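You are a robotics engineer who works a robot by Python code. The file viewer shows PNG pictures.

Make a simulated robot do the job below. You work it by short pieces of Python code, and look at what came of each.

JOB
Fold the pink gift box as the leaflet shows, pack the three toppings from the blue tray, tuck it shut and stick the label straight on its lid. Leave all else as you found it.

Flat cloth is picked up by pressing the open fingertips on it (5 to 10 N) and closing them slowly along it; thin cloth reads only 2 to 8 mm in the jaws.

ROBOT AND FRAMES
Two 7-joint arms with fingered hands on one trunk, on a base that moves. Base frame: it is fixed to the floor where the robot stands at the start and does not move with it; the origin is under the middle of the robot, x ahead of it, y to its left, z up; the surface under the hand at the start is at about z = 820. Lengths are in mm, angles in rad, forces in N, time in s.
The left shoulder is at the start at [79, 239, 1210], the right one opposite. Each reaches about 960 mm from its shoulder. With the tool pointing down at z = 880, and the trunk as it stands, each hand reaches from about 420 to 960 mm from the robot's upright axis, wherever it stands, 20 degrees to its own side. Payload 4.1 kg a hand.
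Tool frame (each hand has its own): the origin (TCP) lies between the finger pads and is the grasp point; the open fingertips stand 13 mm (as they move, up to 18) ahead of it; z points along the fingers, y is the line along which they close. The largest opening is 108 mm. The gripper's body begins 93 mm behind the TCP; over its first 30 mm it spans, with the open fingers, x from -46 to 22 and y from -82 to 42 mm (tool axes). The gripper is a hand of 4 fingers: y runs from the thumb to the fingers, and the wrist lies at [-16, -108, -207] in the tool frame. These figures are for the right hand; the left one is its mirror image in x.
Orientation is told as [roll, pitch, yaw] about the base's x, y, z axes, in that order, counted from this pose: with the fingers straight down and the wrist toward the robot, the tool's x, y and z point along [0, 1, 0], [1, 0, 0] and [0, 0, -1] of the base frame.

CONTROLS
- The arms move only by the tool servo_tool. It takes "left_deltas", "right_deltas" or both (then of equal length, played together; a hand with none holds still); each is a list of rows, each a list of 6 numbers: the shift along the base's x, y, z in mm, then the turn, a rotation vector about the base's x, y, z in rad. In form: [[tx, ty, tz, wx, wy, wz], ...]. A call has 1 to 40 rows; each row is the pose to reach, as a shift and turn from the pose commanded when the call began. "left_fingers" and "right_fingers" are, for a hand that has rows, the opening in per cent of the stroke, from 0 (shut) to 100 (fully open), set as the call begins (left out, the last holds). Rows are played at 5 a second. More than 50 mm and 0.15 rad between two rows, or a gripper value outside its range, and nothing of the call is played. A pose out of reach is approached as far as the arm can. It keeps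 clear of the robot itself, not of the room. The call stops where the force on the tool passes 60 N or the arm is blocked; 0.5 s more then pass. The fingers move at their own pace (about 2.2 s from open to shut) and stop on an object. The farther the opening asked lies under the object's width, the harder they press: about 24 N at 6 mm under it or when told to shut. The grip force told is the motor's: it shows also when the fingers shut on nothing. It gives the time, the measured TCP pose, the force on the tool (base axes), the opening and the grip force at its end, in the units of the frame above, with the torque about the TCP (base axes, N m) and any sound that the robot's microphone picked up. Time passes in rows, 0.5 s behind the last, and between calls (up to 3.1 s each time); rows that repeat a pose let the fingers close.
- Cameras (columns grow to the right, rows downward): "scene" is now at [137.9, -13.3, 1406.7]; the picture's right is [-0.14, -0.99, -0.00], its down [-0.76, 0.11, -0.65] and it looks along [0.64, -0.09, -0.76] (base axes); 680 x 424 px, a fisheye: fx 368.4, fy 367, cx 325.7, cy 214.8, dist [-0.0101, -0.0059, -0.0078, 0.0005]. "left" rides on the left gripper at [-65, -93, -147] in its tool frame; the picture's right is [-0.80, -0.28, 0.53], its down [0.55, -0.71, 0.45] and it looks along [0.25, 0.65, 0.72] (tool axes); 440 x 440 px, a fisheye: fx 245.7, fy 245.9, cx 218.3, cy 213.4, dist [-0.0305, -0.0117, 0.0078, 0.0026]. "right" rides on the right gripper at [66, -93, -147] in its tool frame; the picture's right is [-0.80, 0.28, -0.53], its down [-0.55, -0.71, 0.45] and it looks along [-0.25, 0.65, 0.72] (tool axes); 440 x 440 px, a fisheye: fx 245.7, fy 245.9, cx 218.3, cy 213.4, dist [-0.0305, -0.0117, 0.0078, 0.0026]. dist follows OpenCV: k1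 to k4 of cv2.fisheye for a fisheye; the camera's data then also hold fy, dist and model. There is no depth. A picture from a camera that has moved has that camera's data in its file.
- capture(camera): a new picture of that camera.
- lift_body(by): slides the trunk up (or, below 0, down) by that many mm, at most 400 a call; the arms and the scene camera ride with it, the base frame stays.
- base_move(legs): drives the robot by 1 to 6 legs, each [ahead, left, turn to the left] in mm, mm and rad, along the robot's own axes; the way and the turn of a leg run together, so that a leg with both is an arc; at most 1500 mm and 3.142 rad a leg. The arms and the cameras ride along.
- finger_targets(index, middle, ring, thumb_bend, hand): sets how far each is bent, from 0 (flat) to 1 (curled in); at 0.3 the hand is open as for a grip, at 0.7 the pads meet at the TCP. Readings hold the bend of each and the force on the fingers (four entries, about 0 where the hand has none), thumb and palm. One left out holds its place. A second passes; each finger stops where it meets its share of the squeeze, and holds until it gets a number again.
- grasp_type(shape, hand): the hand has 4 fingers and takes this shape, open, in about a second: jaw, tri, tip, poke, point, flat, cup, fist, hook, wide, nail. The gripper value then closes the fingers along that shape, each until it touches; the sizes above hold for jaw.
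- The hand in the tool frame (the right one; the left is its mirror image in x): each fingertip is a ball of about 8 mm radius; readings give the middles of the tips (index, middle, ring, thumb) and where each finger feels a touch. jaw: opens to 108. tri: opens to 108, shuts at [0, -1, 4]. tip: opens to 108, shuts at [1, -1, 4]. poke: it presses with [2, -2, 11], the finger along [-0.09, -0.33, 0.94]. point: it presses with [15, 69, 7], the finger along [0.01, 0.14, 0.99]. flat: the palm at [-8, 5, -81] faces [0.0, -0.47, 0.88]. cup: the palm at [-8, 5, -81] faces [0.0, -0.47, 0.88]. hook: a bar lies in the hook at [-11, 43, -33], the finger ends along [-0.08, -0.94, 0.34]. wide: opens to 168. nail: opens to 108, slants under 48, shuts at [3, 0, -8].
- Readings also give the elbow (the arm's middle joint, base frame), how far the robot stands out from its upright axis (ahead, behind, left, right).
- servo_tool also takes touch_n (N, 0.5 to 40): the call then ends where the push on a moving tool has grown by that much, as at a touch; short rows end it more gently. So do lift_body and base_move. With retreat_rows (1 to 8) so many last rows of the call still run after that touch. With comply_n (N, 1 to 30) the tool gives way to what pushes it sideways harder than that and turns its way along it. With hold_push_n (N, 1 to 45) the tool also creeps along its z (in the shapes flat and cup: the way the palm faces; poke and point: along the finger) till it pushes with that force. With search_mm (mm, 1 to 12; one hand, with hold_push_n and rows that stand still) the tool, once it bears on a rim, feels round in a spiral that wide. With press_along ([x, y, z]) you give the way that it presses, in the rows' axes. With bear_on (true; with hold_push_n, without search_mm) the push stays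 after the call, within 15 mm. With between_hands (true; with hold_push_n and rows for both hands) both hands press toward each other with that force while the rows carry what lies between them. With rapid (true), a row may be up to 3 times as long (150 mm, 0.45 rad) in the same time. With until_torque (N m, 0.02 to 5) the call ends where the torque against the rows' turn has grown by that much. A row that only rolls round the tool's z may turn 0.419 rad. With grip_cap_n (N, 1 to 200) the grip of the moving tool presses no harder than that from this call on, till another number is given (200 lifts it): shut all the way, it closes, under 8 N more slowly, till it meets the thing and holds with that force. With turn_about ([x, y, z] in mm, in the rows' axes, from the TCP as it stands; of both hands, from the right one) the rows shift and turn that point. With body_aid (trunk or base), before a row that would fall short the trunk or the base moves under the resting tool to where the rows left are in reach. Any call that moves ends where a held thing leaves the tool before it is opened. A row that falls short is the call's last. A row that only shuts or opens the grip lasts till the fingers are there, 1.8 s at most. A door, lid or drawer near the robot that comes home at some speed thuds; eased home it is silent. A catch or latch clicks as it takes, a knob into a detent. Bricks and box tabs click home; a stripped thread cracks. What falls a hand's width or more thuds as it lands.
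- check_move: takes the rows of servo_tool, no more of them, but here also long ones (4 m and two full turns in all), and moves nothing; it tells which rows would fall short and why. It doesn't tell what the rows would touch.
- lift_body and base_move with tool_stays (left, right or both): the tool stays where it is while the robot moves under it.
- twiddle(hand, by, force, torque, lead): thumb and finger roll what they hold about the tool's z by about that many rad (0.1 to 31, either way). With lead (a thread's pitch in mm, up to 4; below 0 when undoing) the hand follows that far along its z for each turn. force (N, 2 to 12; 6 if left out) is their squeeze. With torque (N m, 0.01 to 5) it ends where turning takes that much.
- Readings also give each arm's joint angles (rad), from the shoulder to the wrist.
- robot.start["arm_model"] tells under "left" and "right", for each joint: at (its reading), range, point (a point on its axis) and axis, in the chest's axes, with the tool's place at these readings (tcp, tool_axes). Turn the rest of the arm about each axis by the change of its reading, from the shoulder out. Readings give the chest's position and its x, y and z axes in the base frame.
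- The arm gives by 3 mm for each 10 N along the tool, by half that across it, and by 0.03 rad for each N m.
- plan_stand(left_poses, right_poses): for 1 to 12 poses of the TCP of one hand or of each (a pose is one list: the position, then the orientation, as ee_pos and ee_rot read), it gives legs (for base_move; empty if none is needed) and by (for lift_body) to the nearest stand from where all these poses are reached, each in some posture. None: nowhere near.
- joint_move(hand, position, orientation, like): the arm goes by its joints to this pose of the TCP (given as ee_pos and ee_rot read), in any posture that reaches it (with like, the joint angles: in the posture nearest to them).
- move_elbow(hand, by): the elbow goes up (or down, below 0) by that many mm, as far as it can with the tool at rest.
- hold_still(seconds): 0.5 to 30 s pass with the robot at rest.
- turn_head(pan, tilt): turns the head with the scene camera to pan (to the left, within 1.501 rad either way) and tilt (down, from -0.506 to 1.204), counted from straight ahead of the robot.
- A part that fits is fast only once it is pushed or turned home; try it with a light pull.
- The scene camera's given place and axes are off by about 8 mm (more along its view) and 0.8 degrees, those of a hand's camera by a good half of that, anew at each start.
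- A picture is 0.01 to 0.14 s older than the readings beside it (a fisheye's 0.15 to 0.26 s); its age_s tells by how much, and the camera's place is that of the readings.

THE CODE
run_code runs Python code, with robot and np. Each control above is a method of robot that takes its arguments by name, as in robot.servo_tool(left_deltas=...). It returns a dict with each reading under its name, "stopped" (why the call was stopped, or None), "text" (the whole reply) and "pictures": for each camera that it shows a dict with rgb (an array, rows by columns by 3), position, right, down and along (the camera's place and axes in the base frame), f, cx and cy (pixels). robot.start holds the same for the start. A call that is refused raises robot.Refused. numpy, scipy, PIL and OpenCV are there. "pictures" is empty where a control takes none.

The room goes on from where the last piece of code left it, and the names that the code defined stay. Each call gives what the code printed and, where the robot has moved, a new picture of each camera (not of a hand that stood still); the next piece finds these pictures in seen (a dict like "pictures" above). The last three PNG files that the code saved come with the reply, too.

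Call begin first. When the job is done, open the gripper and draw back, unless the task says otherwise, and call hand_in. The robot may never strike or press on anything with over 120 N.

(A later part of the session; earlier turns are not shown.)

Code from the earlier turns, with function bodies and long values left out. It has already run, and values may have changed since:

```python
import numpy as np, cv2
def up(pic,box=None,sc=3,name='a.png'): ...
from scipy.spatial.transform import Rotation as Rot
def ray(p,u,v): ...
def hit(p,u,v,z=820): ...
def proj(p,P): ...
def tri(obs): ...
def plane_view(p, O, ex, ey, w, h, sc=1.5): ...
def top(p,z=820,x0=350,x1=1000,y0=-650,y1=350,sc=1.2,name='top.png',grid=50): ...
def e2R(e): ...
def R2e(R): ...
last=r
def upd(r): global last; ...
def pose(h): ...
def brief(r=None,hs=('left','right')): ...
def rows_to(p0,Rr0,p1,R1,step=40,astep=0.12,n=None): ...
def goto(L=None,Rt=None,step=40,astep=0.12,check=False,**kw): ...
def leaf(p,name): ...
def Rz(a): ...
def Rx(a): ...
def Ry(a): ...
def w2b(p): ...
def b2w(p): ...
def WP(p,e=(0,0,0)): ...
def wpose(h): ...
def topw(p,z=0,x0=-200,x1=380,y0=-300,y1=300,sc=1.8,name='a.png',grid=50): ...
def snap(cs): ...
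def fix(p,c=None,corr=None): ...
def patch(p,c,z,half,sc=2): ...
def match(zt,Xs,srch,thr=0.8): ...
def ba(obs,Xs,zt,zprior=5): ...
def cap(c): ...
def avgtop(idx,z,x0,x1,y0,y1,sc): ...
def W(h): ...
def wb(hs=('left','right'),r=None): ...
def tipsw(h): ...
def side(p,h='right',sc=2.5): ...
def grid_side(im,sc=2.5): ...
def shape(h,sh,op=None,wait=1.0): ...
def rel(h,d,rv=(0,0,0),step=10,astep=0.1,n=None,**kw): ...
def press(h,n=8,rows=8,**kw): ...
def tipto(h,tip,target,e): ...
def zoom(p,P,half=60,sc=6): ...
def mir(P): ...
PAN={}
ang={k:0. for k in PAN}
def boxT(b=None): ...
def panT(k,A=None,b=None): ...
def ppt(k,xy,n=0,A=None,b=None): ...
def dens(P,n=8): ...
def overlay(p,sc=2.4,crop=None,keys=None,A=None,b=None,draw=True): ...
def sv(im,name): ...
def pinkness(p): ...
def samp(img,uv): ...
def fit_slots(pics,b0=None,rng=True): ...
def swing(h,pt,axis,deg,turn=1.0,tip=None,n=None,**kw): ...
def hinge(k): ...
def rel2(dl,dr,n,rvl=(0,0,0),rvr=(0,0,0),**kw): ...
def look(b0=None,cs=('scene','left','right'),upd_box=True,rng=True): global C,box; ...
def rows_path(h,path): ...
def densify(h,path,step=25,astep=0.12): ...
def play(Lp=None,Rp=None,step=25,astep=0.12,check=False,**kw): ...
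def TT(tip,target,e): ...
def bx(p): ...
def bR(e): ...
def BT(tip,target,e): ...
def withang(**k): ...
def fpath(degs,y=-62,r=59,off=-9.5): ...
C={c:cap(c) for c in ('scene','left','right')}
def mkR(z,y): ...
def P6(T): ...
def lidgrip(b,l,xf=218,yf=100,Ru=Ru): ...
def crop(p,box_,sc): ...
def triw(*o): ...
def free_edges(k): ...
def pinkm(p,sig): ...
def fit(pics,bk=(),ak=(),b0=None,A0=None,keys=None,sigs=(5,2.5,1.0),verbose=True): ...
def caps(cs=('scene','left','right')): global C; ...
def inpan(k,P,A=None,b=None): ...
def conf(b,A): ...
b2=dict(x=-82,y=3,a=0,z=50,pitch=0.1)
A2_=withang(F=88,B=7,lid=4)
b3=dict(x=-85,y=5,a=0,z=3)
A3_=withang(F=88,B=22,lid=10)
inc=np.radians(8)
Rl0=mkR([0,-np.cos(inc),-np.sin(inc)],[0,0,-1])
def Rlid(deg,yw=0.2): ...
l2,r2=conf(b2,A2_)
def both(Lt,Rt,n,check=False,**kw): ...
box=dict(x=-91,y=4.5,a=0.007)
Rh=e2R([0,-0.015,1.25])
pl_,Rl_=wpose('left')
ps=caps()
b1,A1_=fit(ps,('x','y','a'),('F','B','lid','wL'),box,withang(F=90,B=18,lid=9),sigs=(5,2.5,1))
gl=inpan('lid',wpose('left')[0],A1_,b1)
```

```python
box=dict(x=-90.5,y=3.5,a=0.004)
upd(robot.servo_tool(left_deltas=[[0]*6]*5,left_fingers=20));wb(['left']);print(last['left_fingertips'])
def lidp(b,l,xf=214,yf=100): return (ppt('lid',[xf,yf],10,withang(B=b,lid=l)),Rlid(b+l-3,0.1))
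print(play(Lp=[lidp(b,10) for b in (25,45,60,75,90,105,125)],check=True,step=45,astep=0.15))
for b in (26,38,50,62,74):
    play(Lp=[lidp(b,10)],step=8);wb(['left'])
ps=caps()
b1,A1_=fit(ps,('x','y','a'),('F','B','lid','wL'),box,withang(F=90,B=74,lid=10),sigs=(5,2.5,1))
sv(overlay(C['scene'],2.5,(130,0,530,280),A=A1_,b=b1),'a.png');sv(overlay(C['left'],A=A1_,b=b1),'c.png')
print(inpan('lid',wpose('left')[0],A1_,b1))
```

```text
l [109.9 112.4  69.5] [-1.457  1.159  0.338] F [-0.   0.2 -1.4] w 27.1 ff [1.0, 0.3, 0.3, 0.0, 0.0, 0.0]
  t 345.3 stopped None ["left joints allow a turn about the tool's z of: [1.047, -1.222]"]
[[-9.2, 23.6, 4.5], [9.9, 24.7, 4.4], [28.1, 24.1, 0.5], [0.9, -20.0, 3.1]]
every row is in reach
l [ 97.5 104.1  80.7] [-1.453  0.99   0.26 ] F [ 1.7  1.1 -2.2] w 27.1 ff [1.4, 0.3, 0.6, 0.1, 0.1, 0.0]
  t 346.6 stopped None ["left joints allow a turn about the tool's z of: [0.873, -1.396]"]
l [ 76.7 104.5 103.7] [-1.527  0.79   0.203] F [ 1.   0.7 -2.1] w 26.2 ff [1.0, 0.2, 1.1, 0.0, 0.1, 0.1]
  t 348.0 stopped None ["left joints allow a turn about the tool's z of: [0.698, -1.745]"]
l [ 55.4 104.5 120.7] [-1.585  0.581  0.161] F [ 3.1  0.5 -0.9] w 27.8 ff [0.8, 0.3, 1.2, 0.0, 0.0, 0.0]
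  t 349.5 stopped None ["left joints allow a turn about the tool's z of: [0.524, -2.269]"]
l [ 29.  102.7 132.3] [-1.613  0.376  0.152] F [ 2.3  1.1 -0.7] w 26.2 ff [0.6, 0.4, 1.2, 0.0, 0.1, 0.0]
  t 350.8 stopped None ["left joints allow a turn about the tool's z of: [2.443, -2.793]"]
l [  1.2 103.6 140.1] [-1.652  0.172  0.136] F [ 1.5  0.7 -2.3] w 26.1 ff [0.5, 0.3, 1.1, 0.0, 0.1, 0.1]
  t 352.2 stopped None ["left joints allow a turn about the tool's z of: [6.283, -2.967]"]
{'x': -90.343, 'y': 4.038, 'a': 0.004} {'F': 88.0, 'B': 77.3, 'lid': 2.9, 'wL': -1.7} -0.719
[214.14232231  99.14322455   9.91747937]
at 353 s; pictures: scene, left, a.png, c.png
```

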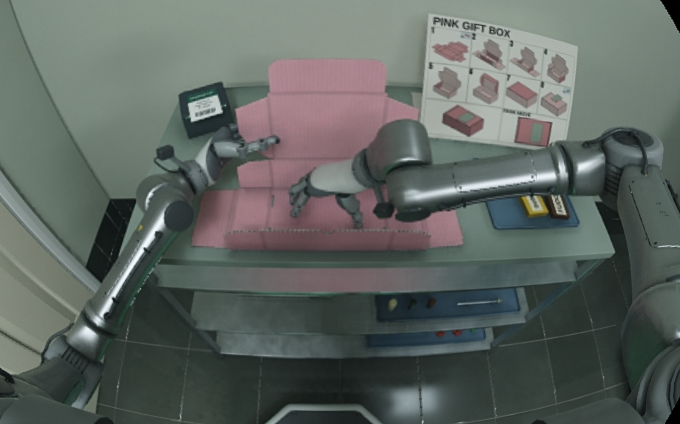

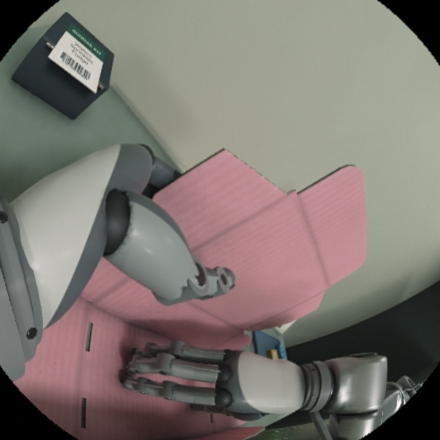

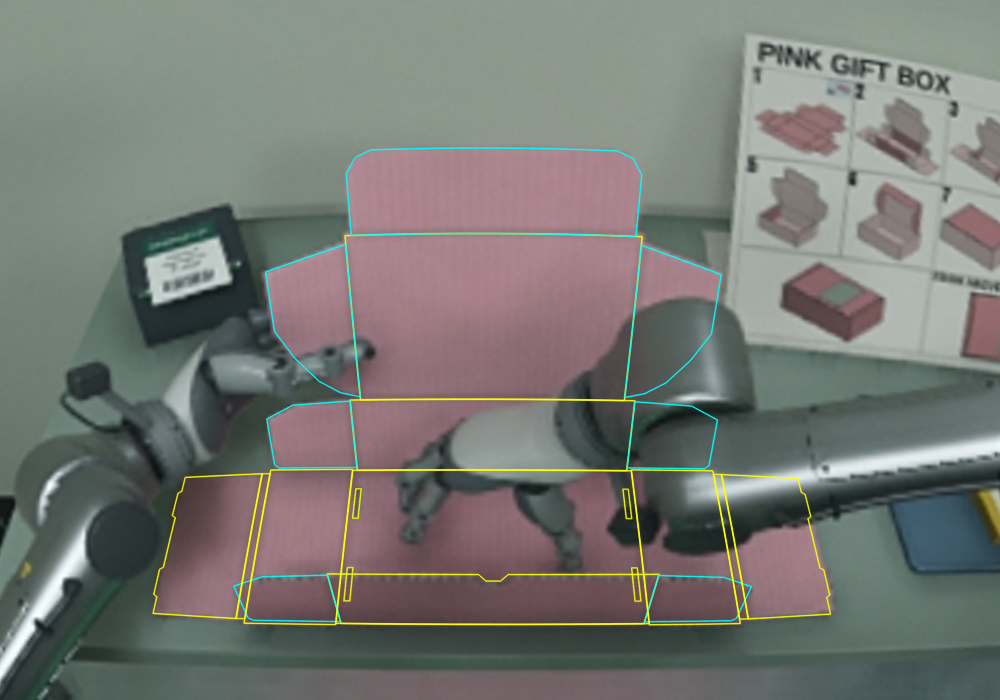

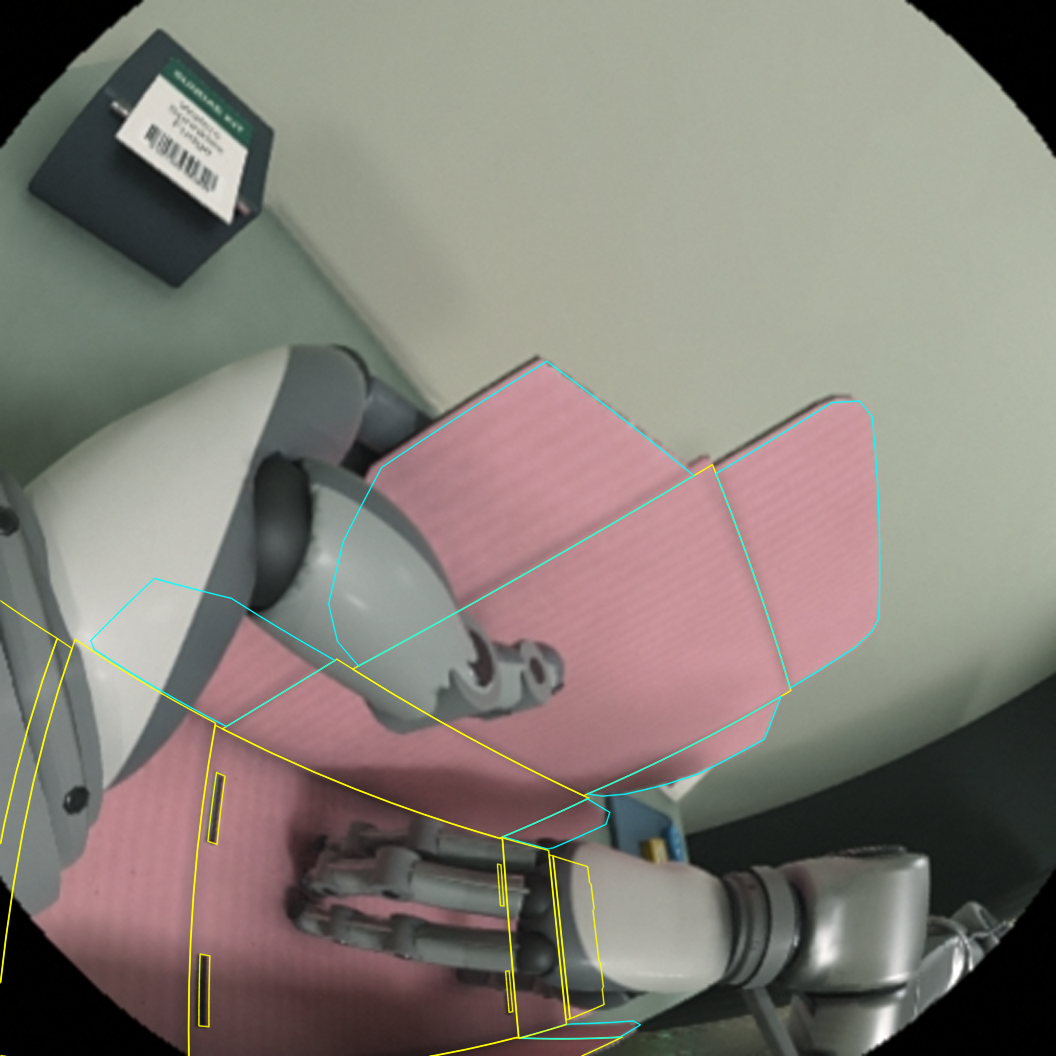

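```python
play(Lp=[lidp(b,3) for b in (84,90)],step=8)
for b in (82,74,66,58):
    play(Lp=[lidp(b,2)],step=10);print(b,last['left_finger forces'])
rel('right',[0,0,110],step=25)
Rf=e2R([0.25,0,0])
pa=[BT([0,0,0],[-20,-218,125],Rf),BT([0,0,0],[0,-218,45],Rf)]
print(play(Rp=pa,check=True))
play(Rp=pa,step=30,right_fingers=85);wb(['right'])
rel('right',[0,0,-22],step=6);print(tipsw('right'))
press('right',22,rows=10,press_along=[0,0,-1]);wb()
ps=caps()
b1,A1_=fit(ps,('x','y','a'),('F','B','lid'),box,withang(F=89,B=58,lid=0),sigs=(5,2.5,1))
```

```text
82 [0.0, 1.0, 0.0, 0.0, 0.0, 0.0]
74 [0.0, 0.2, 0.5, 0.0, 0.0, 0.1]
66 [0.1, 0.0, 0.7, 0.1, 0.1, 0.0]
58 [0.0, 0.1, 0.4, 0.0, 0.1, 0.1]
every row is in reach
r [ -88.5 -215.7   44.6] [0.25  0.002 0.006] F [-0.8  0.7 -0.5] w 90.4 ff [0.0, 0.0, 0.1, 0.0, 0.0, 0.0]
  t 365.6 stopped None ["right joints allow a turn about the tool's z of: [1.745, -6.283]"]
[[ -37.77127416 -205.44152589   19.40182607]
 [ -36.27153411 -222.93102807   16.78876397]
 [ -36.96928039 -240.8460281    14.17803152]
 [-144.38680813 -220.2152842    18.38007154]]
l [ 46.7 103.6 126.5] [-1.581  0.586  0.164] F [0.5 0.4 0.6] w 20.6 ff [0.2, 0.1, 0.0, 0.1, 0.0, 0.0]
r [ -88.  -214.4   17.2] [ 0.242 -0.025  0.006] F [-4.8 -2.2 23.1] w 91.6 ff [0.0, 10.5, 6.6, 0.1, 5.2, 0.1]
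  t 369.1 stopped None ["right joints allow a turn about the tool's z of: [1.745, -6.109]"]
{'x': -96.377, 'y': 2.334, 'a': 0.037} {'F': 83.8, 'B': 56.7, 'lid': 2.0} -0.689
at 369 s; pictures: scene, right, left
```

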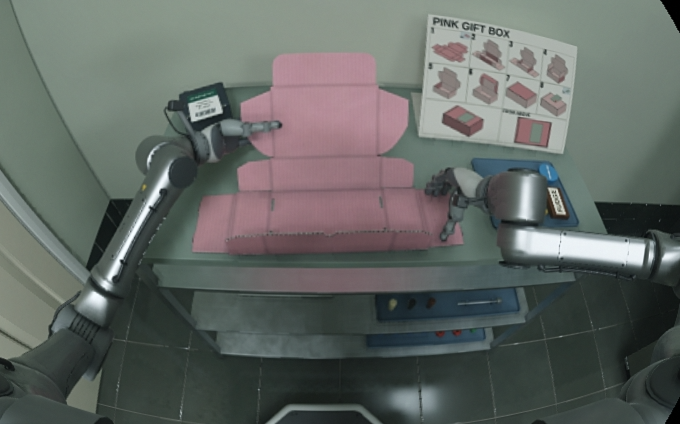

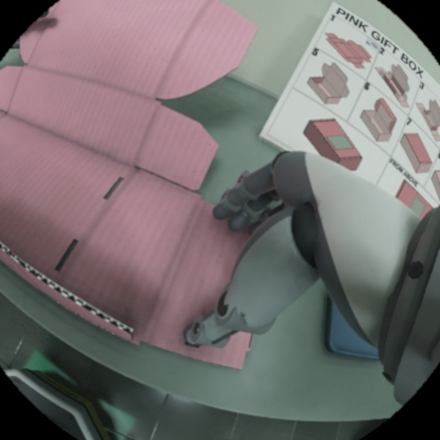

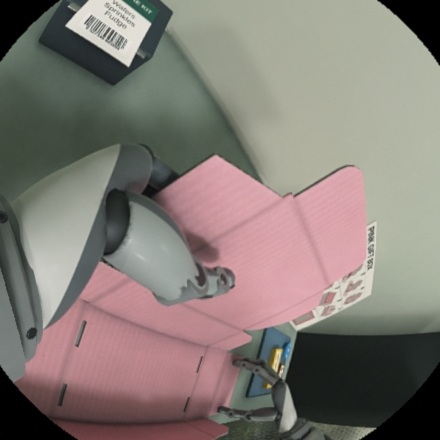

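```python
box={k:b1[k] for k in 'xya'}; ang['F']=85
def lidp2(b,l=3,xf=210,yf=100): 
    return (ppt('lid',[xf,yf],10,withang(B=b,lid=l)),Rz(box['a'])@Rlid(min(b,75+0.55*(b-75)),0.05))
print(play(Lp=[lidp2(b) for b in (60,75,90,105,125)],check=True,step=45,astep=0.15))
for b in (70,85,100,112):
    play(Lp=[lidp2(b-7),lidp2(b)],step=8);wb(['left'])
ps=caps()
b1,A1_=fit(ps,('x','y','a','pitch'),('F','B','lid'),box,withang(B=112,lid=3),sigs=(5,2.5,1))
sv(overlay(C['right'],A=A1_,b=b1),'c.png');print(b2w(last['left_elbow']))
```

```text
every row is in reach
l [ 10.1 108.5 132.4] [-1.565  0.353  0.186] F [ 0.   0.1 -0.4] w 20.7 ff [0.1, 0.1, 0.8, 0.1, 0.0, 0.1]
  t 371.4 stopped None ["left joints allow a turn about the tool's z of: [6.283, -2.793]"]
l [-28.4 104.2 137.4] [-1.596  0.168  0.18 ] F [1.2 0.7 0.4] w 20.7 ff [0.0, 0.1, 1.4, 0.0, 0.0, 0.1]
  t 373.2 stopped None ["left joints allow a turn about the tool's z of: [5.934, -2.967]"]
l [-62.8 103.3 130.7] [-1.621  0.027  0.177] F [0.7 0.5 0.3] w 20.6 ff [0.1, 0.0, 1.7, 0.0, 0.1, 0.1]
  t 375.0 stopped None ["left joints allow a turn about the tool's z of: [6.283, -3.142]"]
l [-88.  102.5 120.9] [-1.636 -0.081  0.182] F [2.2 1.1 1.9] w 20.6 ff [0.0, 0.1, 1.8, 0.0, 0.1, 0.0]
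  t 376.5 stopped None ["left joints allow a turn about the tool's z of: [5.76, -3.142]"]
{'x': -97.813, 'y': 1.12, 'a': 0.05, 'pitch': -0.023} {'F': 88.2, 'B': 116.8, 'lid': -0.4} -0.575
[-533.79524874  445.10533763   61.8       ]
at 376 s; pictures: scene, left, c.png
```

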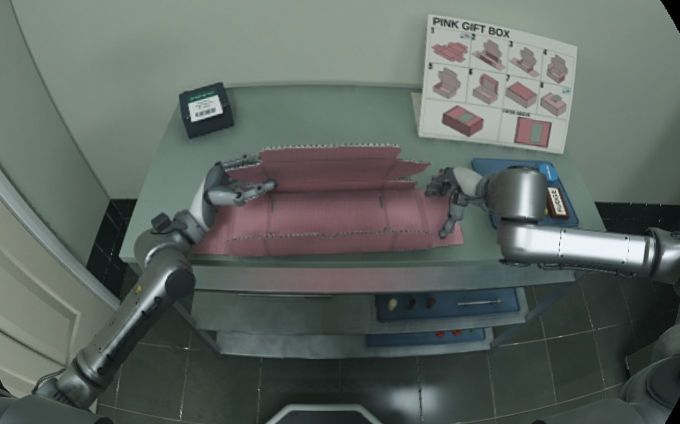

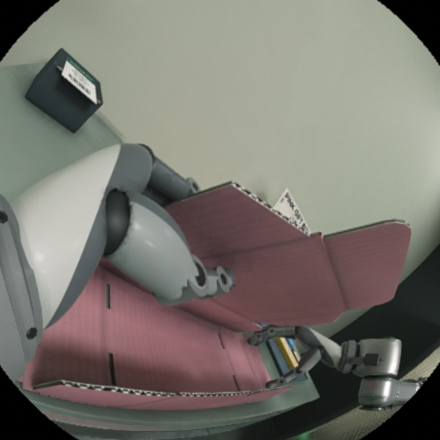

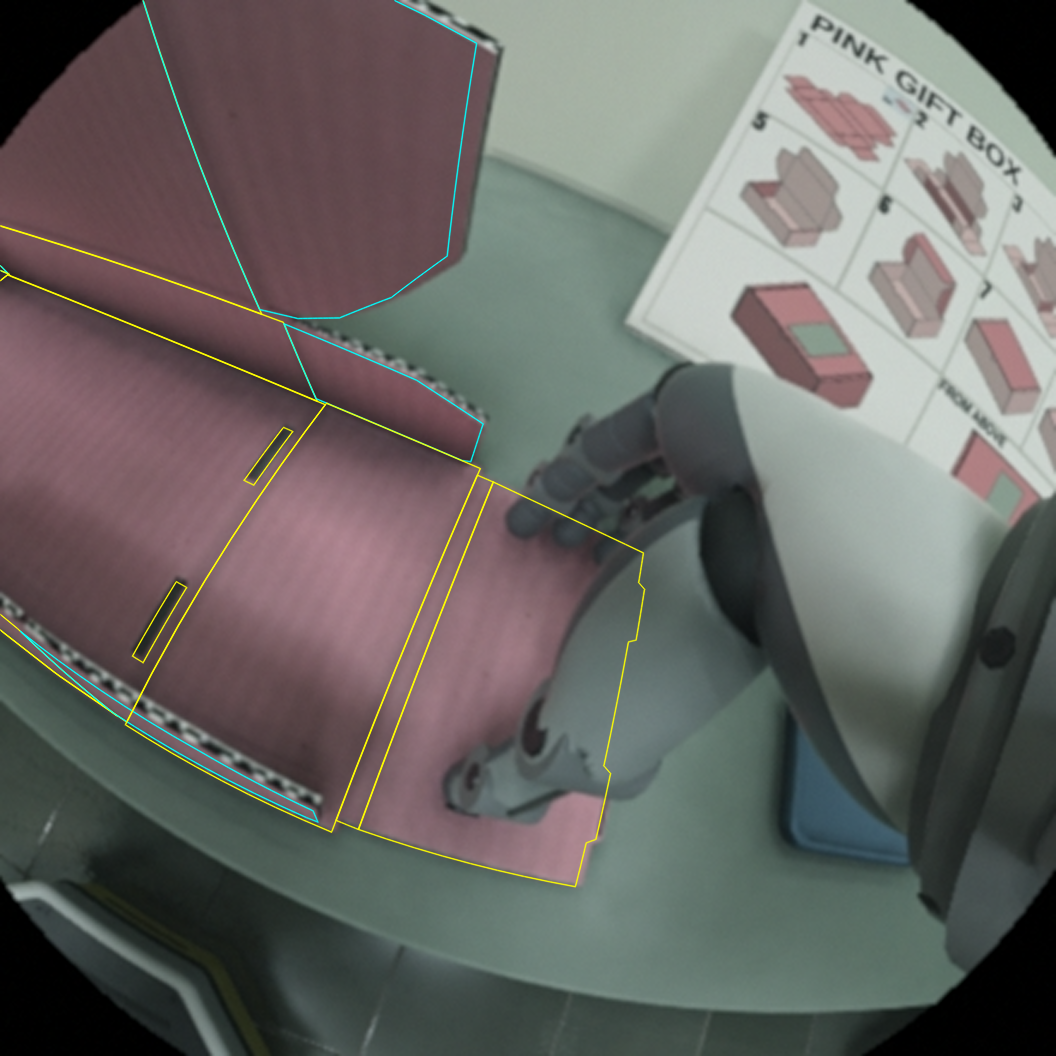

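```python
play(Lp=[lidp2(116),lidp2(120)],step=8);upd(robot.hold_still(seconds=1));wb(['left'])
for b in (110,100,92,86,80):
    play(Lp=[lidp2(b)],step=10);print(b,last['left_finger forces'])
play(Lp=[lidp2(83)],left_fingers=45);
rel('left',[-10,105,25],step=15)
play(Lp=[TT([0,0,0],[-120,230,170],[0,0,-0.7])],step=30,astep=0.13);wb()
ps=caps()
b1,A1_=fit(ps,('x','y','a'),('F','B','lid'),box,withang(B=88,lid=0),sigs=(5,2.5,1))
sv(overlay(C['left'],A=A1_,b=b1),'c.png')
```

```text
l [-105.1  103.8  112.1] [-1.644 -0.158  0.173] F [ 0.6 -0.1  1. ] w 20.7 ff [0.0, 0.1, 2.0, 0.0, 0.1, 0.0]
  t 378.8 stopped None []
110 [0.1, 0.0, 0.8, 0.1, 0.0, 0.0]
100 [0.0, 0.1, 0.5, 0.1, 0.0, 0.0]
92 [0.0, 0.0, 0.2, 0.0, 0.1, 0.1]
86 [0.1, 0.0, 0.0, 0.0, 0.1, 0.1]
80 [0.0, 0.0, 0.0, 0.0, 0.0, 0.0]
l [-121.1  232.   170. ] [ 0.004 -0.003 -0.705] F [ 0.2  0.2 -0.2] w 45.5 ff [0.0, 0.0, 0.1, 0.1, 0.0, 0.0]
r [ -86.  -214.8   17.9] [ 0.24  -0.013  0.005] F [ 1.9 -1.5 21. ] w 91.5 ff [0.1, 9.0, 2.8, 0.0, 8.8, 0.1]
  t 390.1 stopped None ["left joints allow a turn about the tool's z of: [3.84, -2.094]"]
{'x': -98.827, 'y': 2.965, 'a': 0.044} {'F': 85.2, 'B': 89.3, 'lid': -0.8} -0.684
at 390 s; pictures: scene, left, c.png
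```

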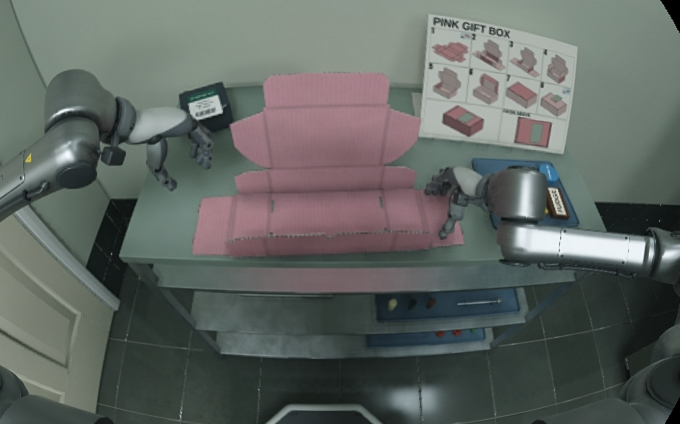

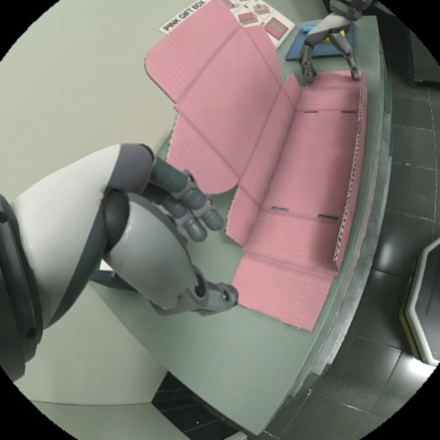

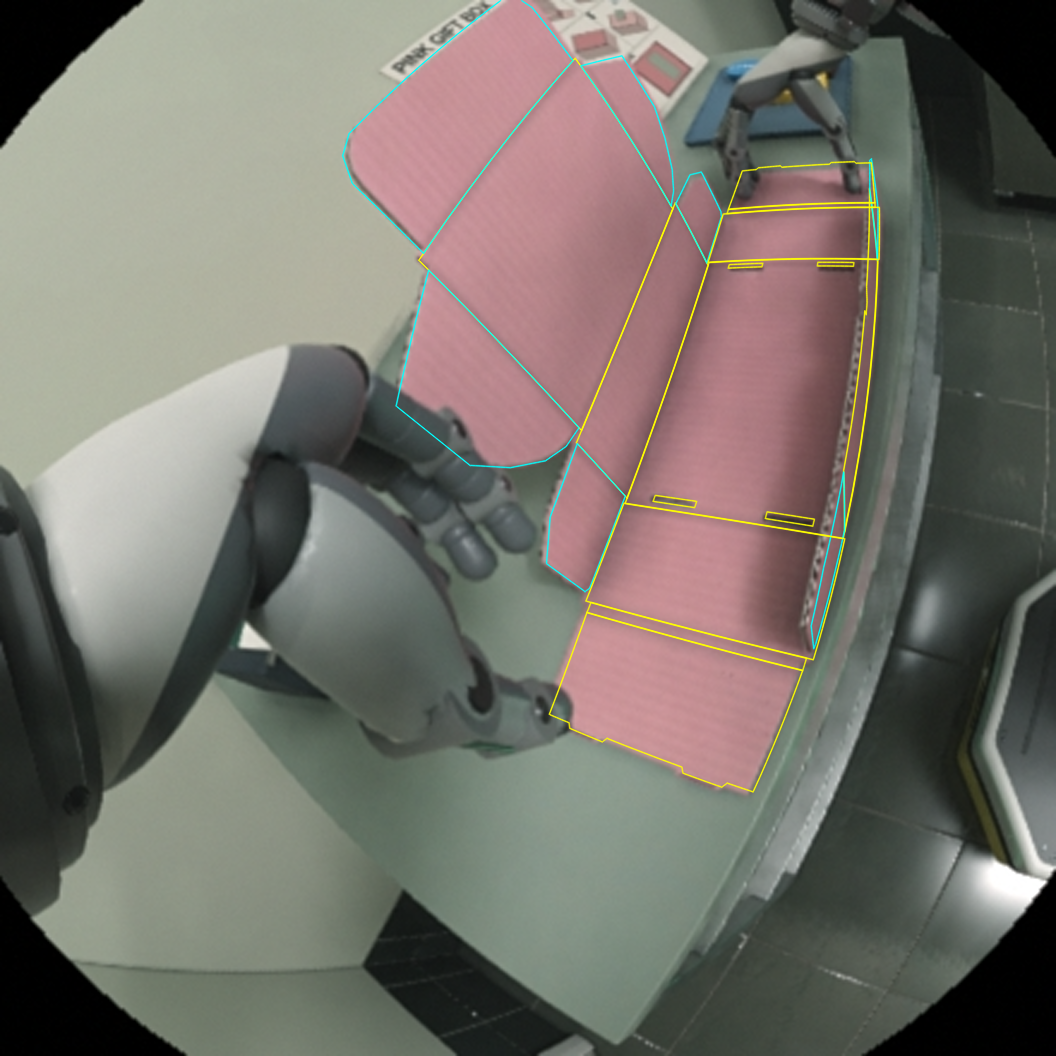

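```python
box={k:b1[k] for k in 'xya'}; ang.update(F=87,B=89,lid=0)
shape('left','point',wait=2);print(last['left_fingertips'])
PT={'left':np.array(last['left_fingertips'][0])}
def Rfinger(D,ydir,d=(0,0.36,0.93)):
    """tool orientation so that the stretched index runs along D, with the back of the finger toward ydir"""
    F=mkR(D,ydir); f=mkR(d,[0,1,0]); return F@f.T
def earpath(h,k,es,Rm,r=54,z=28,off=-9.5):
    sg=1 if k[-1]=='L' else -1; sx=-1 if k[1]=='F' else 1
    return [TT(PT[h],ppt(k,[sx*(74.5+z),sg*(113+r)],off,withang(**{k:e})),bR(Rm)) for e in es]
RfL=Rfinger([0.1,-0.64,-0.76],[1,0,0])
pa=earpath('left','eFL',[-18,0,30,60,90,125],RfL)
pre=[(pa[0][0]+[-5,15,90],pa[0][1]),pa[0]]
print(play(Lp=pre+pa,check=True,step=45,astep=0.15))
play(Lp=pre,step=25);wb(['left'])
for e in (10,30,50,70):
    play(Lp=earpath('left','eFL',[e-10,e],RfL),step=6);wb(['left'])
ps=caps()
b1,A1_=fit(ps,('x','y','a'),('F','B','eFL'),box,withang(eFL=68),sigs=(5,2.5,1))
sv(overlay(C['left'],A=A1_,b=b1),'c.png')
```

```text
[[-15.2, 67.4, 0.2], [10.5, -7.1, -61.0], [26.3, -10.0, -68.0], [-10.7, 33.7, -29.7]]
every row is in reach
l [-273.9  178.    32.6] [-0.724  0.209 -0.141] F [0.3 0.7 0.1] w 104.1 ff [0.0, 0.0, 0.0, 0.0, 0.0, 0.0]
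  t 398.0 stopped None ["left joints allow a turn about the tool's z of: [0.175, -0.698]"]
l [-246.5  189.4   31.3] [-0.715  0.206 -0.13 ] F [-1.2 -0.4 -0.5] w 104.1 ff [0.5, 0.0, 0.1, 0.1, 0.0, 0.0]
  t 399.7 stopped None ["left joints allow a turn about the tool's z of: [6.283, -2.967]"]
l [-230.   184.6   34.5] [-0.715  0.206 -0.13 ] F [-0.8 -0.3 -0.7] w 104.1 ff [1.0, 0.0, 0.0, 0.1, 0.0, 0.1]
  t 401.0 stopped None ["left joints allow a turn about the tool's z of: [6.283, -2.967]"]
l [-211.8  177.    36.4] [-0.723  0.2   -0.134] F [-0.7  0.1  0.3] w 104.1 ff [1.1, 0.0, 0.0, 0.0, 0.0, 0.0]
  t 402.4 stopped None ["left joints allow a turn about the tool's z of: [6.283, -2.967]"]
l [-199.6  160.9   36.4] [-0.716  0.204 -0.131] F [-0.1  1.2  0.5] w 0.0 ff [0.8, 0.0, 0.0, 0.1, 0.0, 0.0]
  t 404.6 stopped None ["left joints allow a turn about the tool's z of: [6.283, -2.793]"]
{'x': -98.327, 'y': 1.895, 'a': 0.049} {'F': 88.6, 'B': 85.9, 'eFL': 65.0} -0.622
at 405 s; pictures: scene, left, c.png
```

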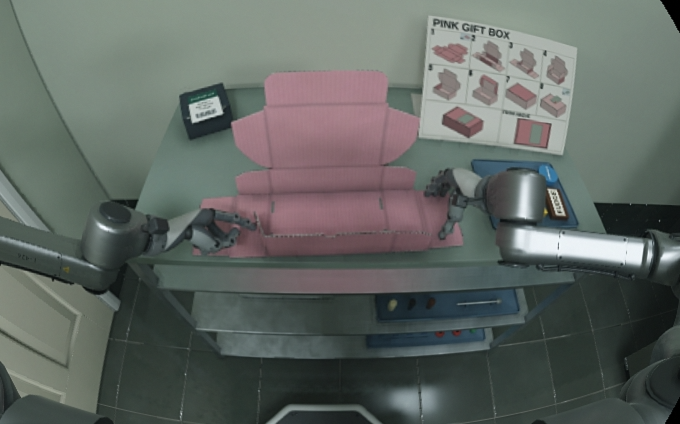

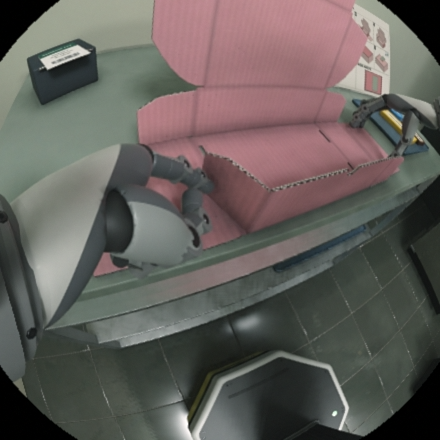

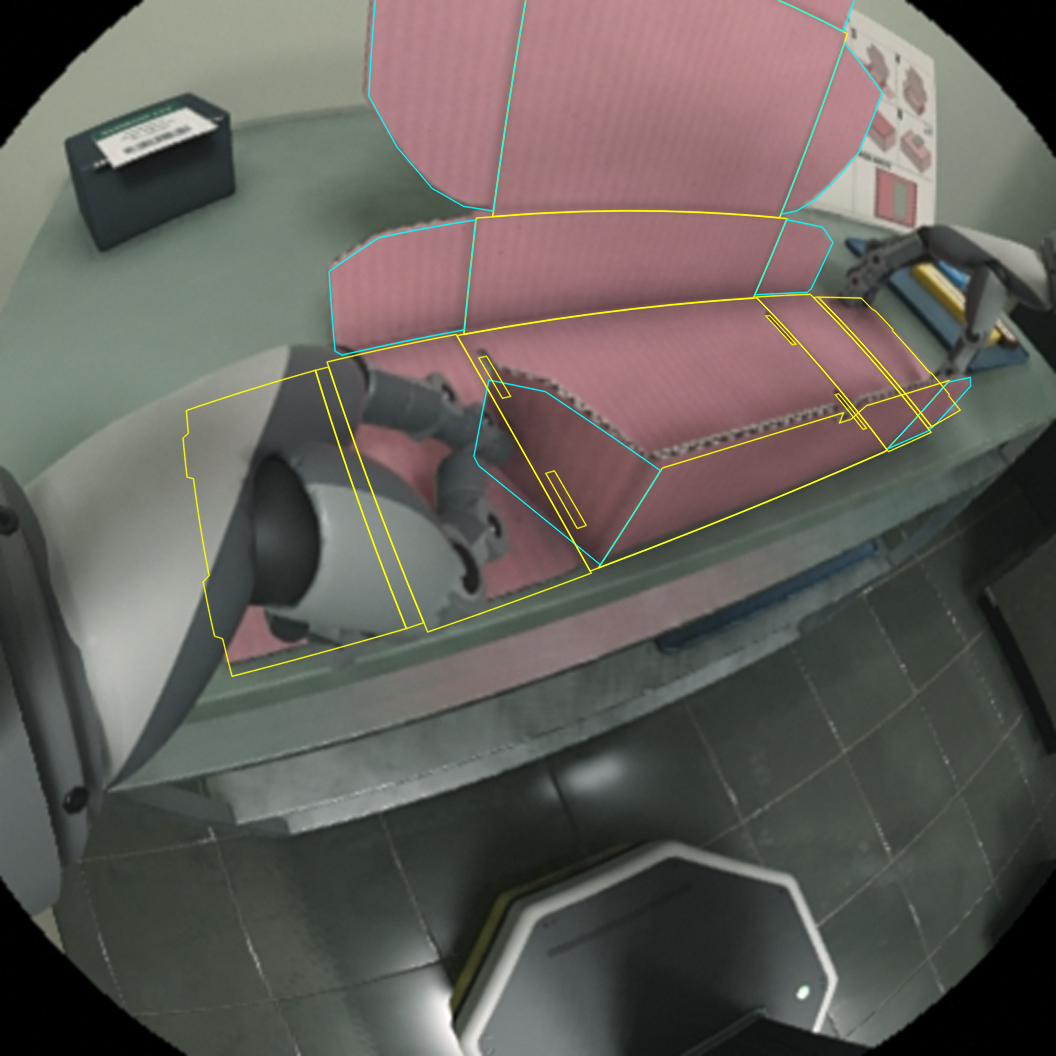

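```python
for e in (90,110,128):
    play(Lp=earpath('left','eFL',[e-10,e],RfL),step=6);wb(['left'])
upd(robot.hold_still(seconds=0.7))
Ca=cap('left')
for e in (115,105,95,85,70):
    play(Lp=earpath('left','eFL',[e],RfL),step=10);print(e,last['left_finger forces'])
rel('left',[0,40,60],step=20)
play(Lp=[(wpose('left')[0]+[40,0,30],bR(RfL))],step=20)
ps=caps()
b1,A1_=fit(ps,('x','y','a'),('F','B','eFL'),box,withang(eFL=90),sigs=(5,2.5,1))
sv(overlay(Ca,A=withang(eFL=128),b=b1),'a.png')
sv(overlay(C['left'],A=A1_,b=b1),'c.png');sv(overlay(C['scene'],3,(160,50,500,280),A=A1_,b=b1),'b.png')
```

```text
l [-191.   145.2   36. ] [-0.716  0.204 -0.131] F [-0.7  0.2  0.1] w 103.6 ff [0.8, 0.1, 0.1, 0.0, 0.0, 0.0]
  t 406.0 stopped None ["left joints allow a turn about the tool's z of: [6.283, -2.793]"]
l [-192.8  126.2   34.7] [-0.716  0.204 -0.131] F [-1.   1.2  0.3] w 0.1 ff [0.6, 0.1, 0.0, 0.0, 0.0, 0.0]
  t 407.3 stopped None ["left joints allow a turn about the tool's z of: [6.283, -2.793]"]
l [-196.4  108.3   37.8] [-0.725  0.203 -0.13 ] F [0.8 0.9 0.6] w 103.8 ff [0.9, 0.0, 0.0, 0.0, 0.0, 0.1]
  t 408.6 stopped None ["left joints allow a turn about the tool's z of: [6.283, -2.793]"]
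115 [0.5, 0.0, 0.1, 0.1, 0.1, 0.0]
105 [0.4, 0.1, 0.0, 0.0, 0.0, 0.1]
95 [0.2, 0.1, 0.0, 0.0, 0.0, 0.0]
85 [0.0, 0.0, 0.1, 0.1, 0.0, 0.0]
70 [0.1, 0.1, 0.0, 0.0, 0.1, 0.0]
{'x': -97.599, 'y': 2.823, 'a': 0.044} {'F': 82.5, 'B': 85.9, 'eFL': 96.0} -0.711
at 416 s; pictures: scene, left, a.png, c.png, b.png
```

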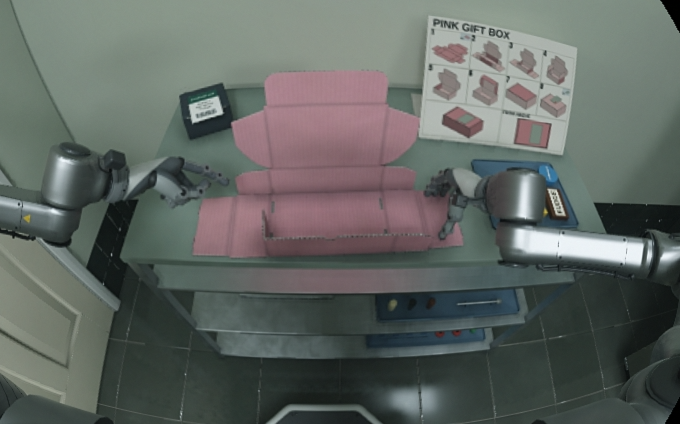

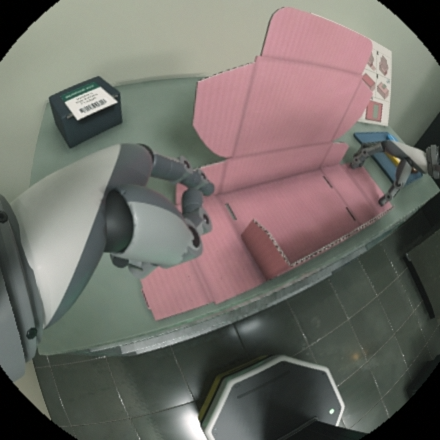

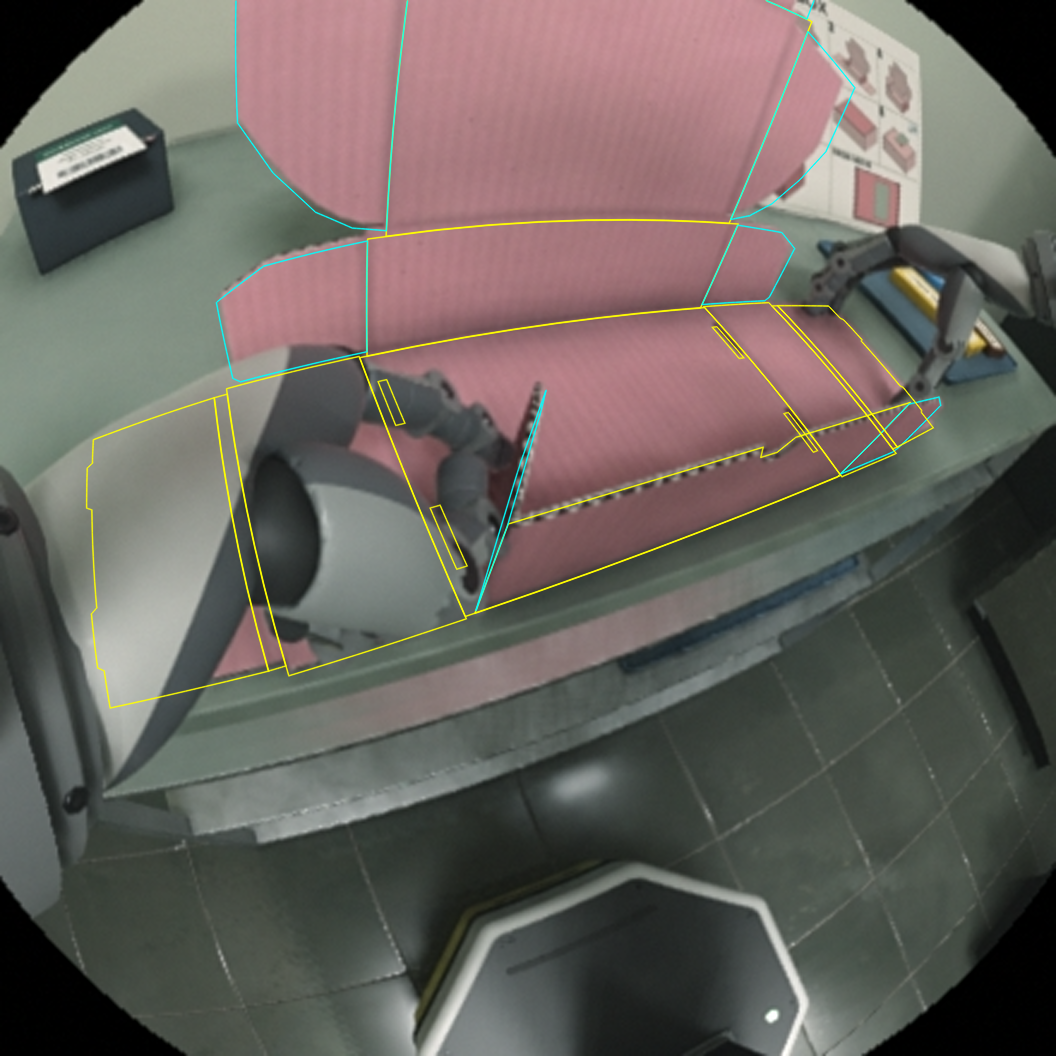

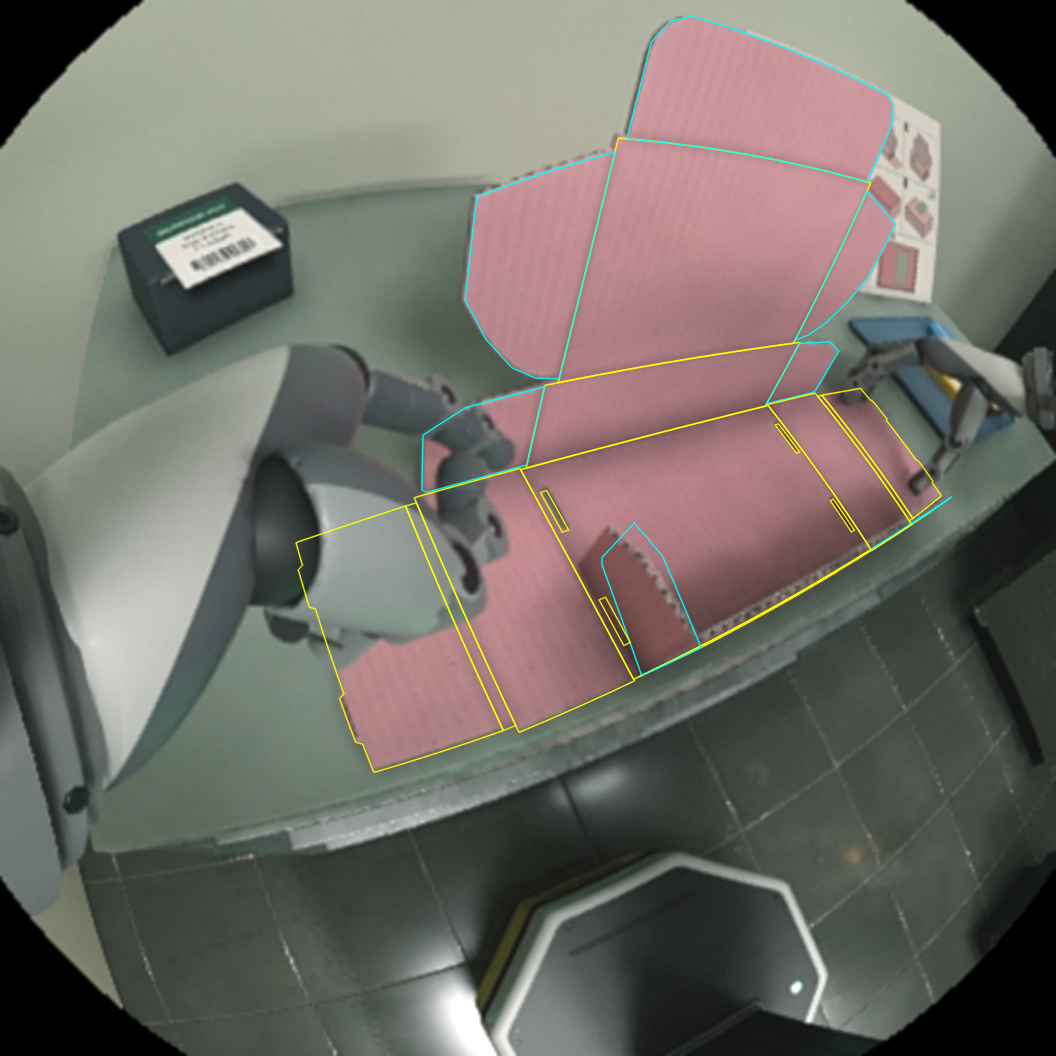

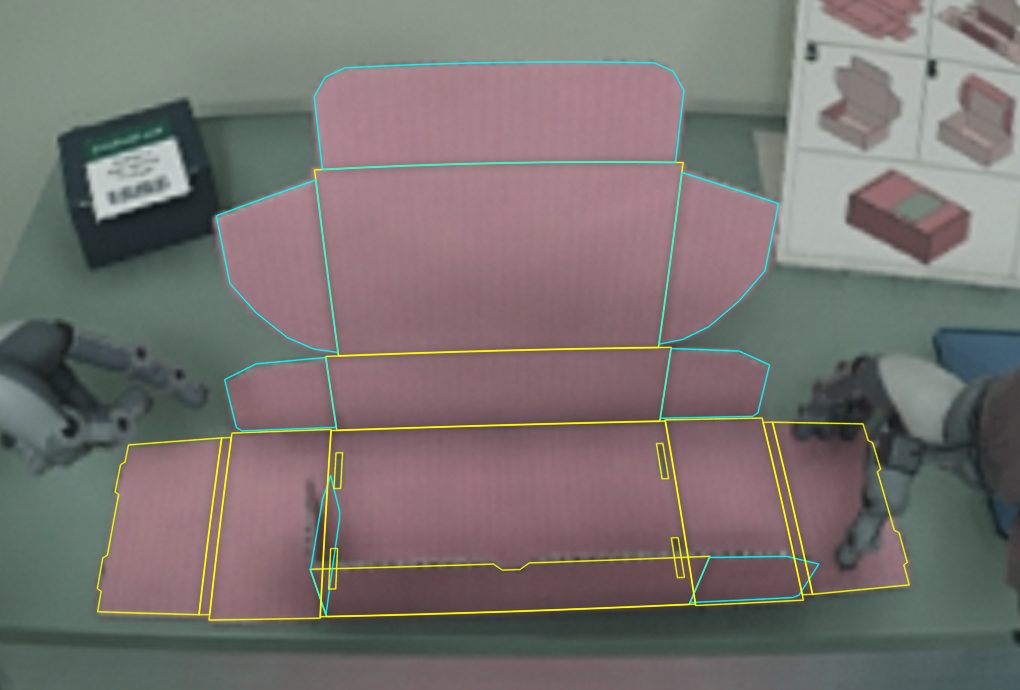

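```python
box={k:b1[k] for k in 'xya'}; ang.update(F=85,B=86,eFL=85)
def two_link(a,b,l1,l2,sgn):
    d=b-a; L=min(np.linalg.norm(d[1:]),l1+l2-0.5); u=d[1:]/np.linalg.norm(d[1:]); x=(l1*l1-l2*l2+L*L)/(2*L); hh=np.sqrt(max(l1*l1-x*x,0))
    n=np.array([u[1],-u[0]])*sgn; q=a[1:]+u*x+n*hh
    return np.array([(a[0]+b[0])/2,q[0],q[1]])
def hand_spheres(h,tips=None):
    tips=np.array(tips if tips is not None else last[h+'_fingertips'],float).copy()
    if h=='left': tips[:,0]*=-1
    S=[];N=[]
    def chain(P,rs,name):
        for a,b,ra,rb in zip(P[:-1],P[1:],rs[:-1],rs[1:]):
            n=max(1,int(np.linalg.norm(b-a)/8))
            for i in range(n): S.append(np.r_[a+(b-a)*i/n,ra+(rb-ra)*i/n]);N.append(name)
        S.append(np.r_[P[-1],rs[-1]]);N.append(name+'_tip')
    for t,m,nm in zip(tips[:3],[(12,31,-82),(-9,32,-86),(-30,30,-85)],['idx','mid','ring']):
        m=np.array(m,float)
        if t[2]<-40: chain([m,np.array([t[0],30,-35]),np.array([t[0],1,-33]),t],[11,10,9.5,8],nm)
        else: chain([m,two_link(m,t,52,42,1),t],[11,10,8],nm)
    tb=np.array([0,-28,-92.]);t=tips[3]
    if t[1]>20 and t[2]<-15: chain([tb,np.array([3,-12,-48.]),np.array([7,18,-27.]),t],[16,13,10,8],'thumb')
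    else: chain([tb,two_link(tb,t,52,50,-1),t],[16,13,8],'thumb')
    for c in [(2,15,-100,20),(-26,15,-100,20),(2,-15,-118,20),(-26,-15,-118,20),(-2,-45,-135,22),(-26,-45,-135,22)]: S.append(np.array(c,float));N.append('palm')
    for c in [(-16,-70,-157,38),(-16,-108,-207,52),(-16,-132,-240,50)]: S.append(np.array(c,float));N.append('wrist')
    for c in [(66,-93,-147,18),(40,-88,-155,12)]: S.append(np.array(c,float));N.append('cam')
    S=np.array(S)
    if h=='left': S[:,0]*=-1
    return S,N
def poly_dist(P,Q):
    Q=np.array(Q,float); A_=Q; B_=np.roll(Q,-1,0); d=B_-A_
    t=np.clip(((P[:,None]-A_)*d).sum(-1)/(d*d).sum(-1),0,1); D=np.linalg.norm(P[:,None]-A_-t[...,None]*d,axis=-1).min(1)
    cond=((A_[:,1]>P[:,None,1])!=(B_[:,1]>P[:,None,1]))&(P[:,None,0]<d[:,0]*(P[:,None,1]-A_[:,1])/(d[:,1]+1e-12)+A_[:,0])
    return np.where(cond.sum(1)%2==1,0,D)
def clear(h,T,A=None,b=None,tips=None,thr=10,skip=()):
    S,N=hand_spheres(h,tips); P=T[0]+S[:,:3]@T[1].T; out={}
    for k in list(PAN)+['table']:
        if k=='table': D=np.where(P[:,0]>-193,P[:,2],np.hypot(P[:,0]+193,np.maximum(P[:,2],0)))-S[:,3]
        else:
            q=inpan(k,P,A,b); D=np.hypot(poly_dist(q[:,:2],PAN[k][2]),q[:,2])-S[:,3]-1.2
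        for d,n in zip(D,N):
            if d<thr and (n,k) not in skip: out[(n,k)]=min(out.get((n,k),99),d)
    return {f'{a}/{b_}':int(round(v)) for (a,b_),v in out.items()}
def RB(e,sg=1):
    t=np.clip(e/128,0,1); return Rfinger([-0.1+0.45*t,-0.66*sg,-0.72],[0.6,-0.3*sg,0.8])
for e in (-15,0,30,60,90,110,130):
    print(e,clear('left',earpath('left','eBL',[e],RB(e))[0],withang(eBL=max(e,0))))
pa=[earpath('left','eBL',[e],RB(e))[0] for e in (-15,0,30,60,90,110,130)]
pre=[(pa[0][0]+[0,45,90],pa[0][1]),(pa[0][0]+[0,35,5],pa[0][1])]
for T in pre: print(clear('left',T))
print(play(Lp=pre+pa,check=True,step=45,astep=0.15))
```

```text
-15 {}
0 {'idx/eBL': 2, 'idx_tip/eBL': 1}
30 {'idx/eBL': 3, 'idx_tip/eBL': 1}
60 {'idx/eBL': 4, 'idx_tip/eBL': 0}
90 {'idx/eBL': 4, 'idx_tip/eBL': 0}
110 {'idx/eBL': 4, 'idx_tip/eBL': 0}
130 {'thumb/eFL': 2, 'thumb_tip/eFL': 5, 'idx/eBL': 4, 'idx_tip/eBL': 0}
{}
{}
every row is in reach
at 416 s; pictures: scene
```

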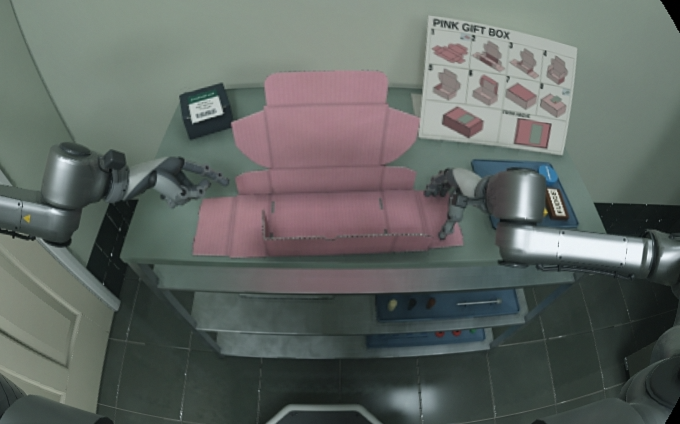

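```python
def RB(e,sg=1):
    t=np.clip(e/128,0,1); return Rfinger([-0.1+0.37*t,-0.66*sg,-0.72],[0.6-0.2*t,-0.3*sg,0.8])
def bp(h,k,es): return [earpath(h,k,[e],RB(e,1 if h=='left' else -1))[0] for e in es]
print(clear('left',bp('left','eBL',[130])[0],withang(eBL=130)))
play(Lp=pre+bp('left','eBL',[-15]),step=25);wb(['left'])
for e in (10,40,70,100,130):
    play(Lp=bp('left','eBL',[e-20,e-10,e]),step=6);wb(['left'])
upd(robot.hold_still(seconds=0.7))
for e in (115,100,85,70):
    play(Lp=bp('left','eBL',[e]),step=10);print(e,last['left_finger forces'])
rel('left',[-10,45,70],step=20)
play(Lp=[TT([0,0,0],[-120,230,170],[0,0,-0.7])],step=30,astep=0.13);wb()
ps=caps()
b1,A1_=fit(ps,('x','y','a'),('F','B'),box,withang(eBL=87),sigs=(2.5,1))
sv(overlay(C['left'],A=A1_,b=b1),'c.png');sv(overlay(C['scene'],3,(160,50,500,280),A=A1_,b=b1),'b.png')
```

```text
{'thumb/eFL': 10, 'idx/eBL': 3, 'idx_tip/eBL': 0}
l [-28.1 233.7   7.9] [-0.491 -0.207 -0.972] F [-0.3  0.6 -0.1] w 0.0 ff [0.1, 0.1, 0.0, 0.0, 0.1, 0.0]
  t 419.3 stopped None ["left joints allow a turn about the tool's z of: [1.047, -1.222]"]
l [-54.4 233.3   9.3] [-0.466 -0.215 -0.968] F [-0.1  0.1  0.1] w 0.0 ff [0.3, 0.1, 0.0, 0.0, 0.0, 0.1]
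  t 420.9 stopped None ["left joints allow a turn about the tool's z of: [5.236, -3.84]"]
l [-82.9 224.7   8.2] [-0.409 -0.255 -0.922] F [ 1.6 -0.4  0.4] w 103.9 ff [1.0, 0.1, 0.0, 0.1, 0.0, 0.0]
  t 422.4 stopped None ["left joints allow a turn about the tool's z of: [5.236, -3.84]"]
l [-104.   201.8    8.4] [-0.341 -0.296 -0.892] F [ 1.3  2.2 -1. ] w 103.9 ff [1.0, 0.0, 0.0, 0.1, 0.0, 0.0]
  t 424.1 stopped None ["left joints allow a turn about the tool's z of: [6.283, -2.618]"]
l [-108.4  173.3    5.8] [-0.287 -0.345 -0.868] F [-0.7  0.6 -0.3] w 0.0 ff [0.9, 0.0, 0.1, 0.1, 0.0, 0.0]
  t 425.6 stopped None ["left joints allow a turn about the tool's z of: [6.283, -2.618]"]
l [-101.4  145.9    6.6] [-0.211 -0.38  -0.849] F [-0.8  0.7 -0.3] w 103.7 ff [1.0, 0.0, 0.0, 0.1, 0.1, 0.0]
  t 427.3 stopped None ["left joints allow a turn about the tool's z of: [5.236, -2.618]"]
115 [0.5, 0.1, 0.0, 0.1, 0.0, 0.0]
100 [0.3, 0.1, 0.0, 0.1, 0.0, 0.0]
85 [0.0, 0.0, 0.1, 0.0, 0.0, 0.1]
70 [0.0, 0.1, 0.0, 0.0, 0.1, 0.0]
l [-122.6  230.9  172.6] [ 0.    -0.005 -0.702] F [ 0.3 -0.9 -0.9] w 103.7 ff [0.1, 0.0, 0.1, 0.0, 0.0, 0.0]
r [ -87.9 -213.8   16.6] [ 0.243 -0.016  0.005] F [ 1.5  0.4 23.6] w 90.3 ff [0.1, 9.5, 3.2, 0.1, 10.2, 0.0]
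  t 434.7 stopped None ["left joints allow a turn about the tool's z of: [0.175, -1.92]"]
{'x': -98.251, 'y': 1.397, 'a': 0.05} {'F': 95.7, 'B': 85.6} -0.54
at 435 s; pictures: scene, left, c.png, b.png
```

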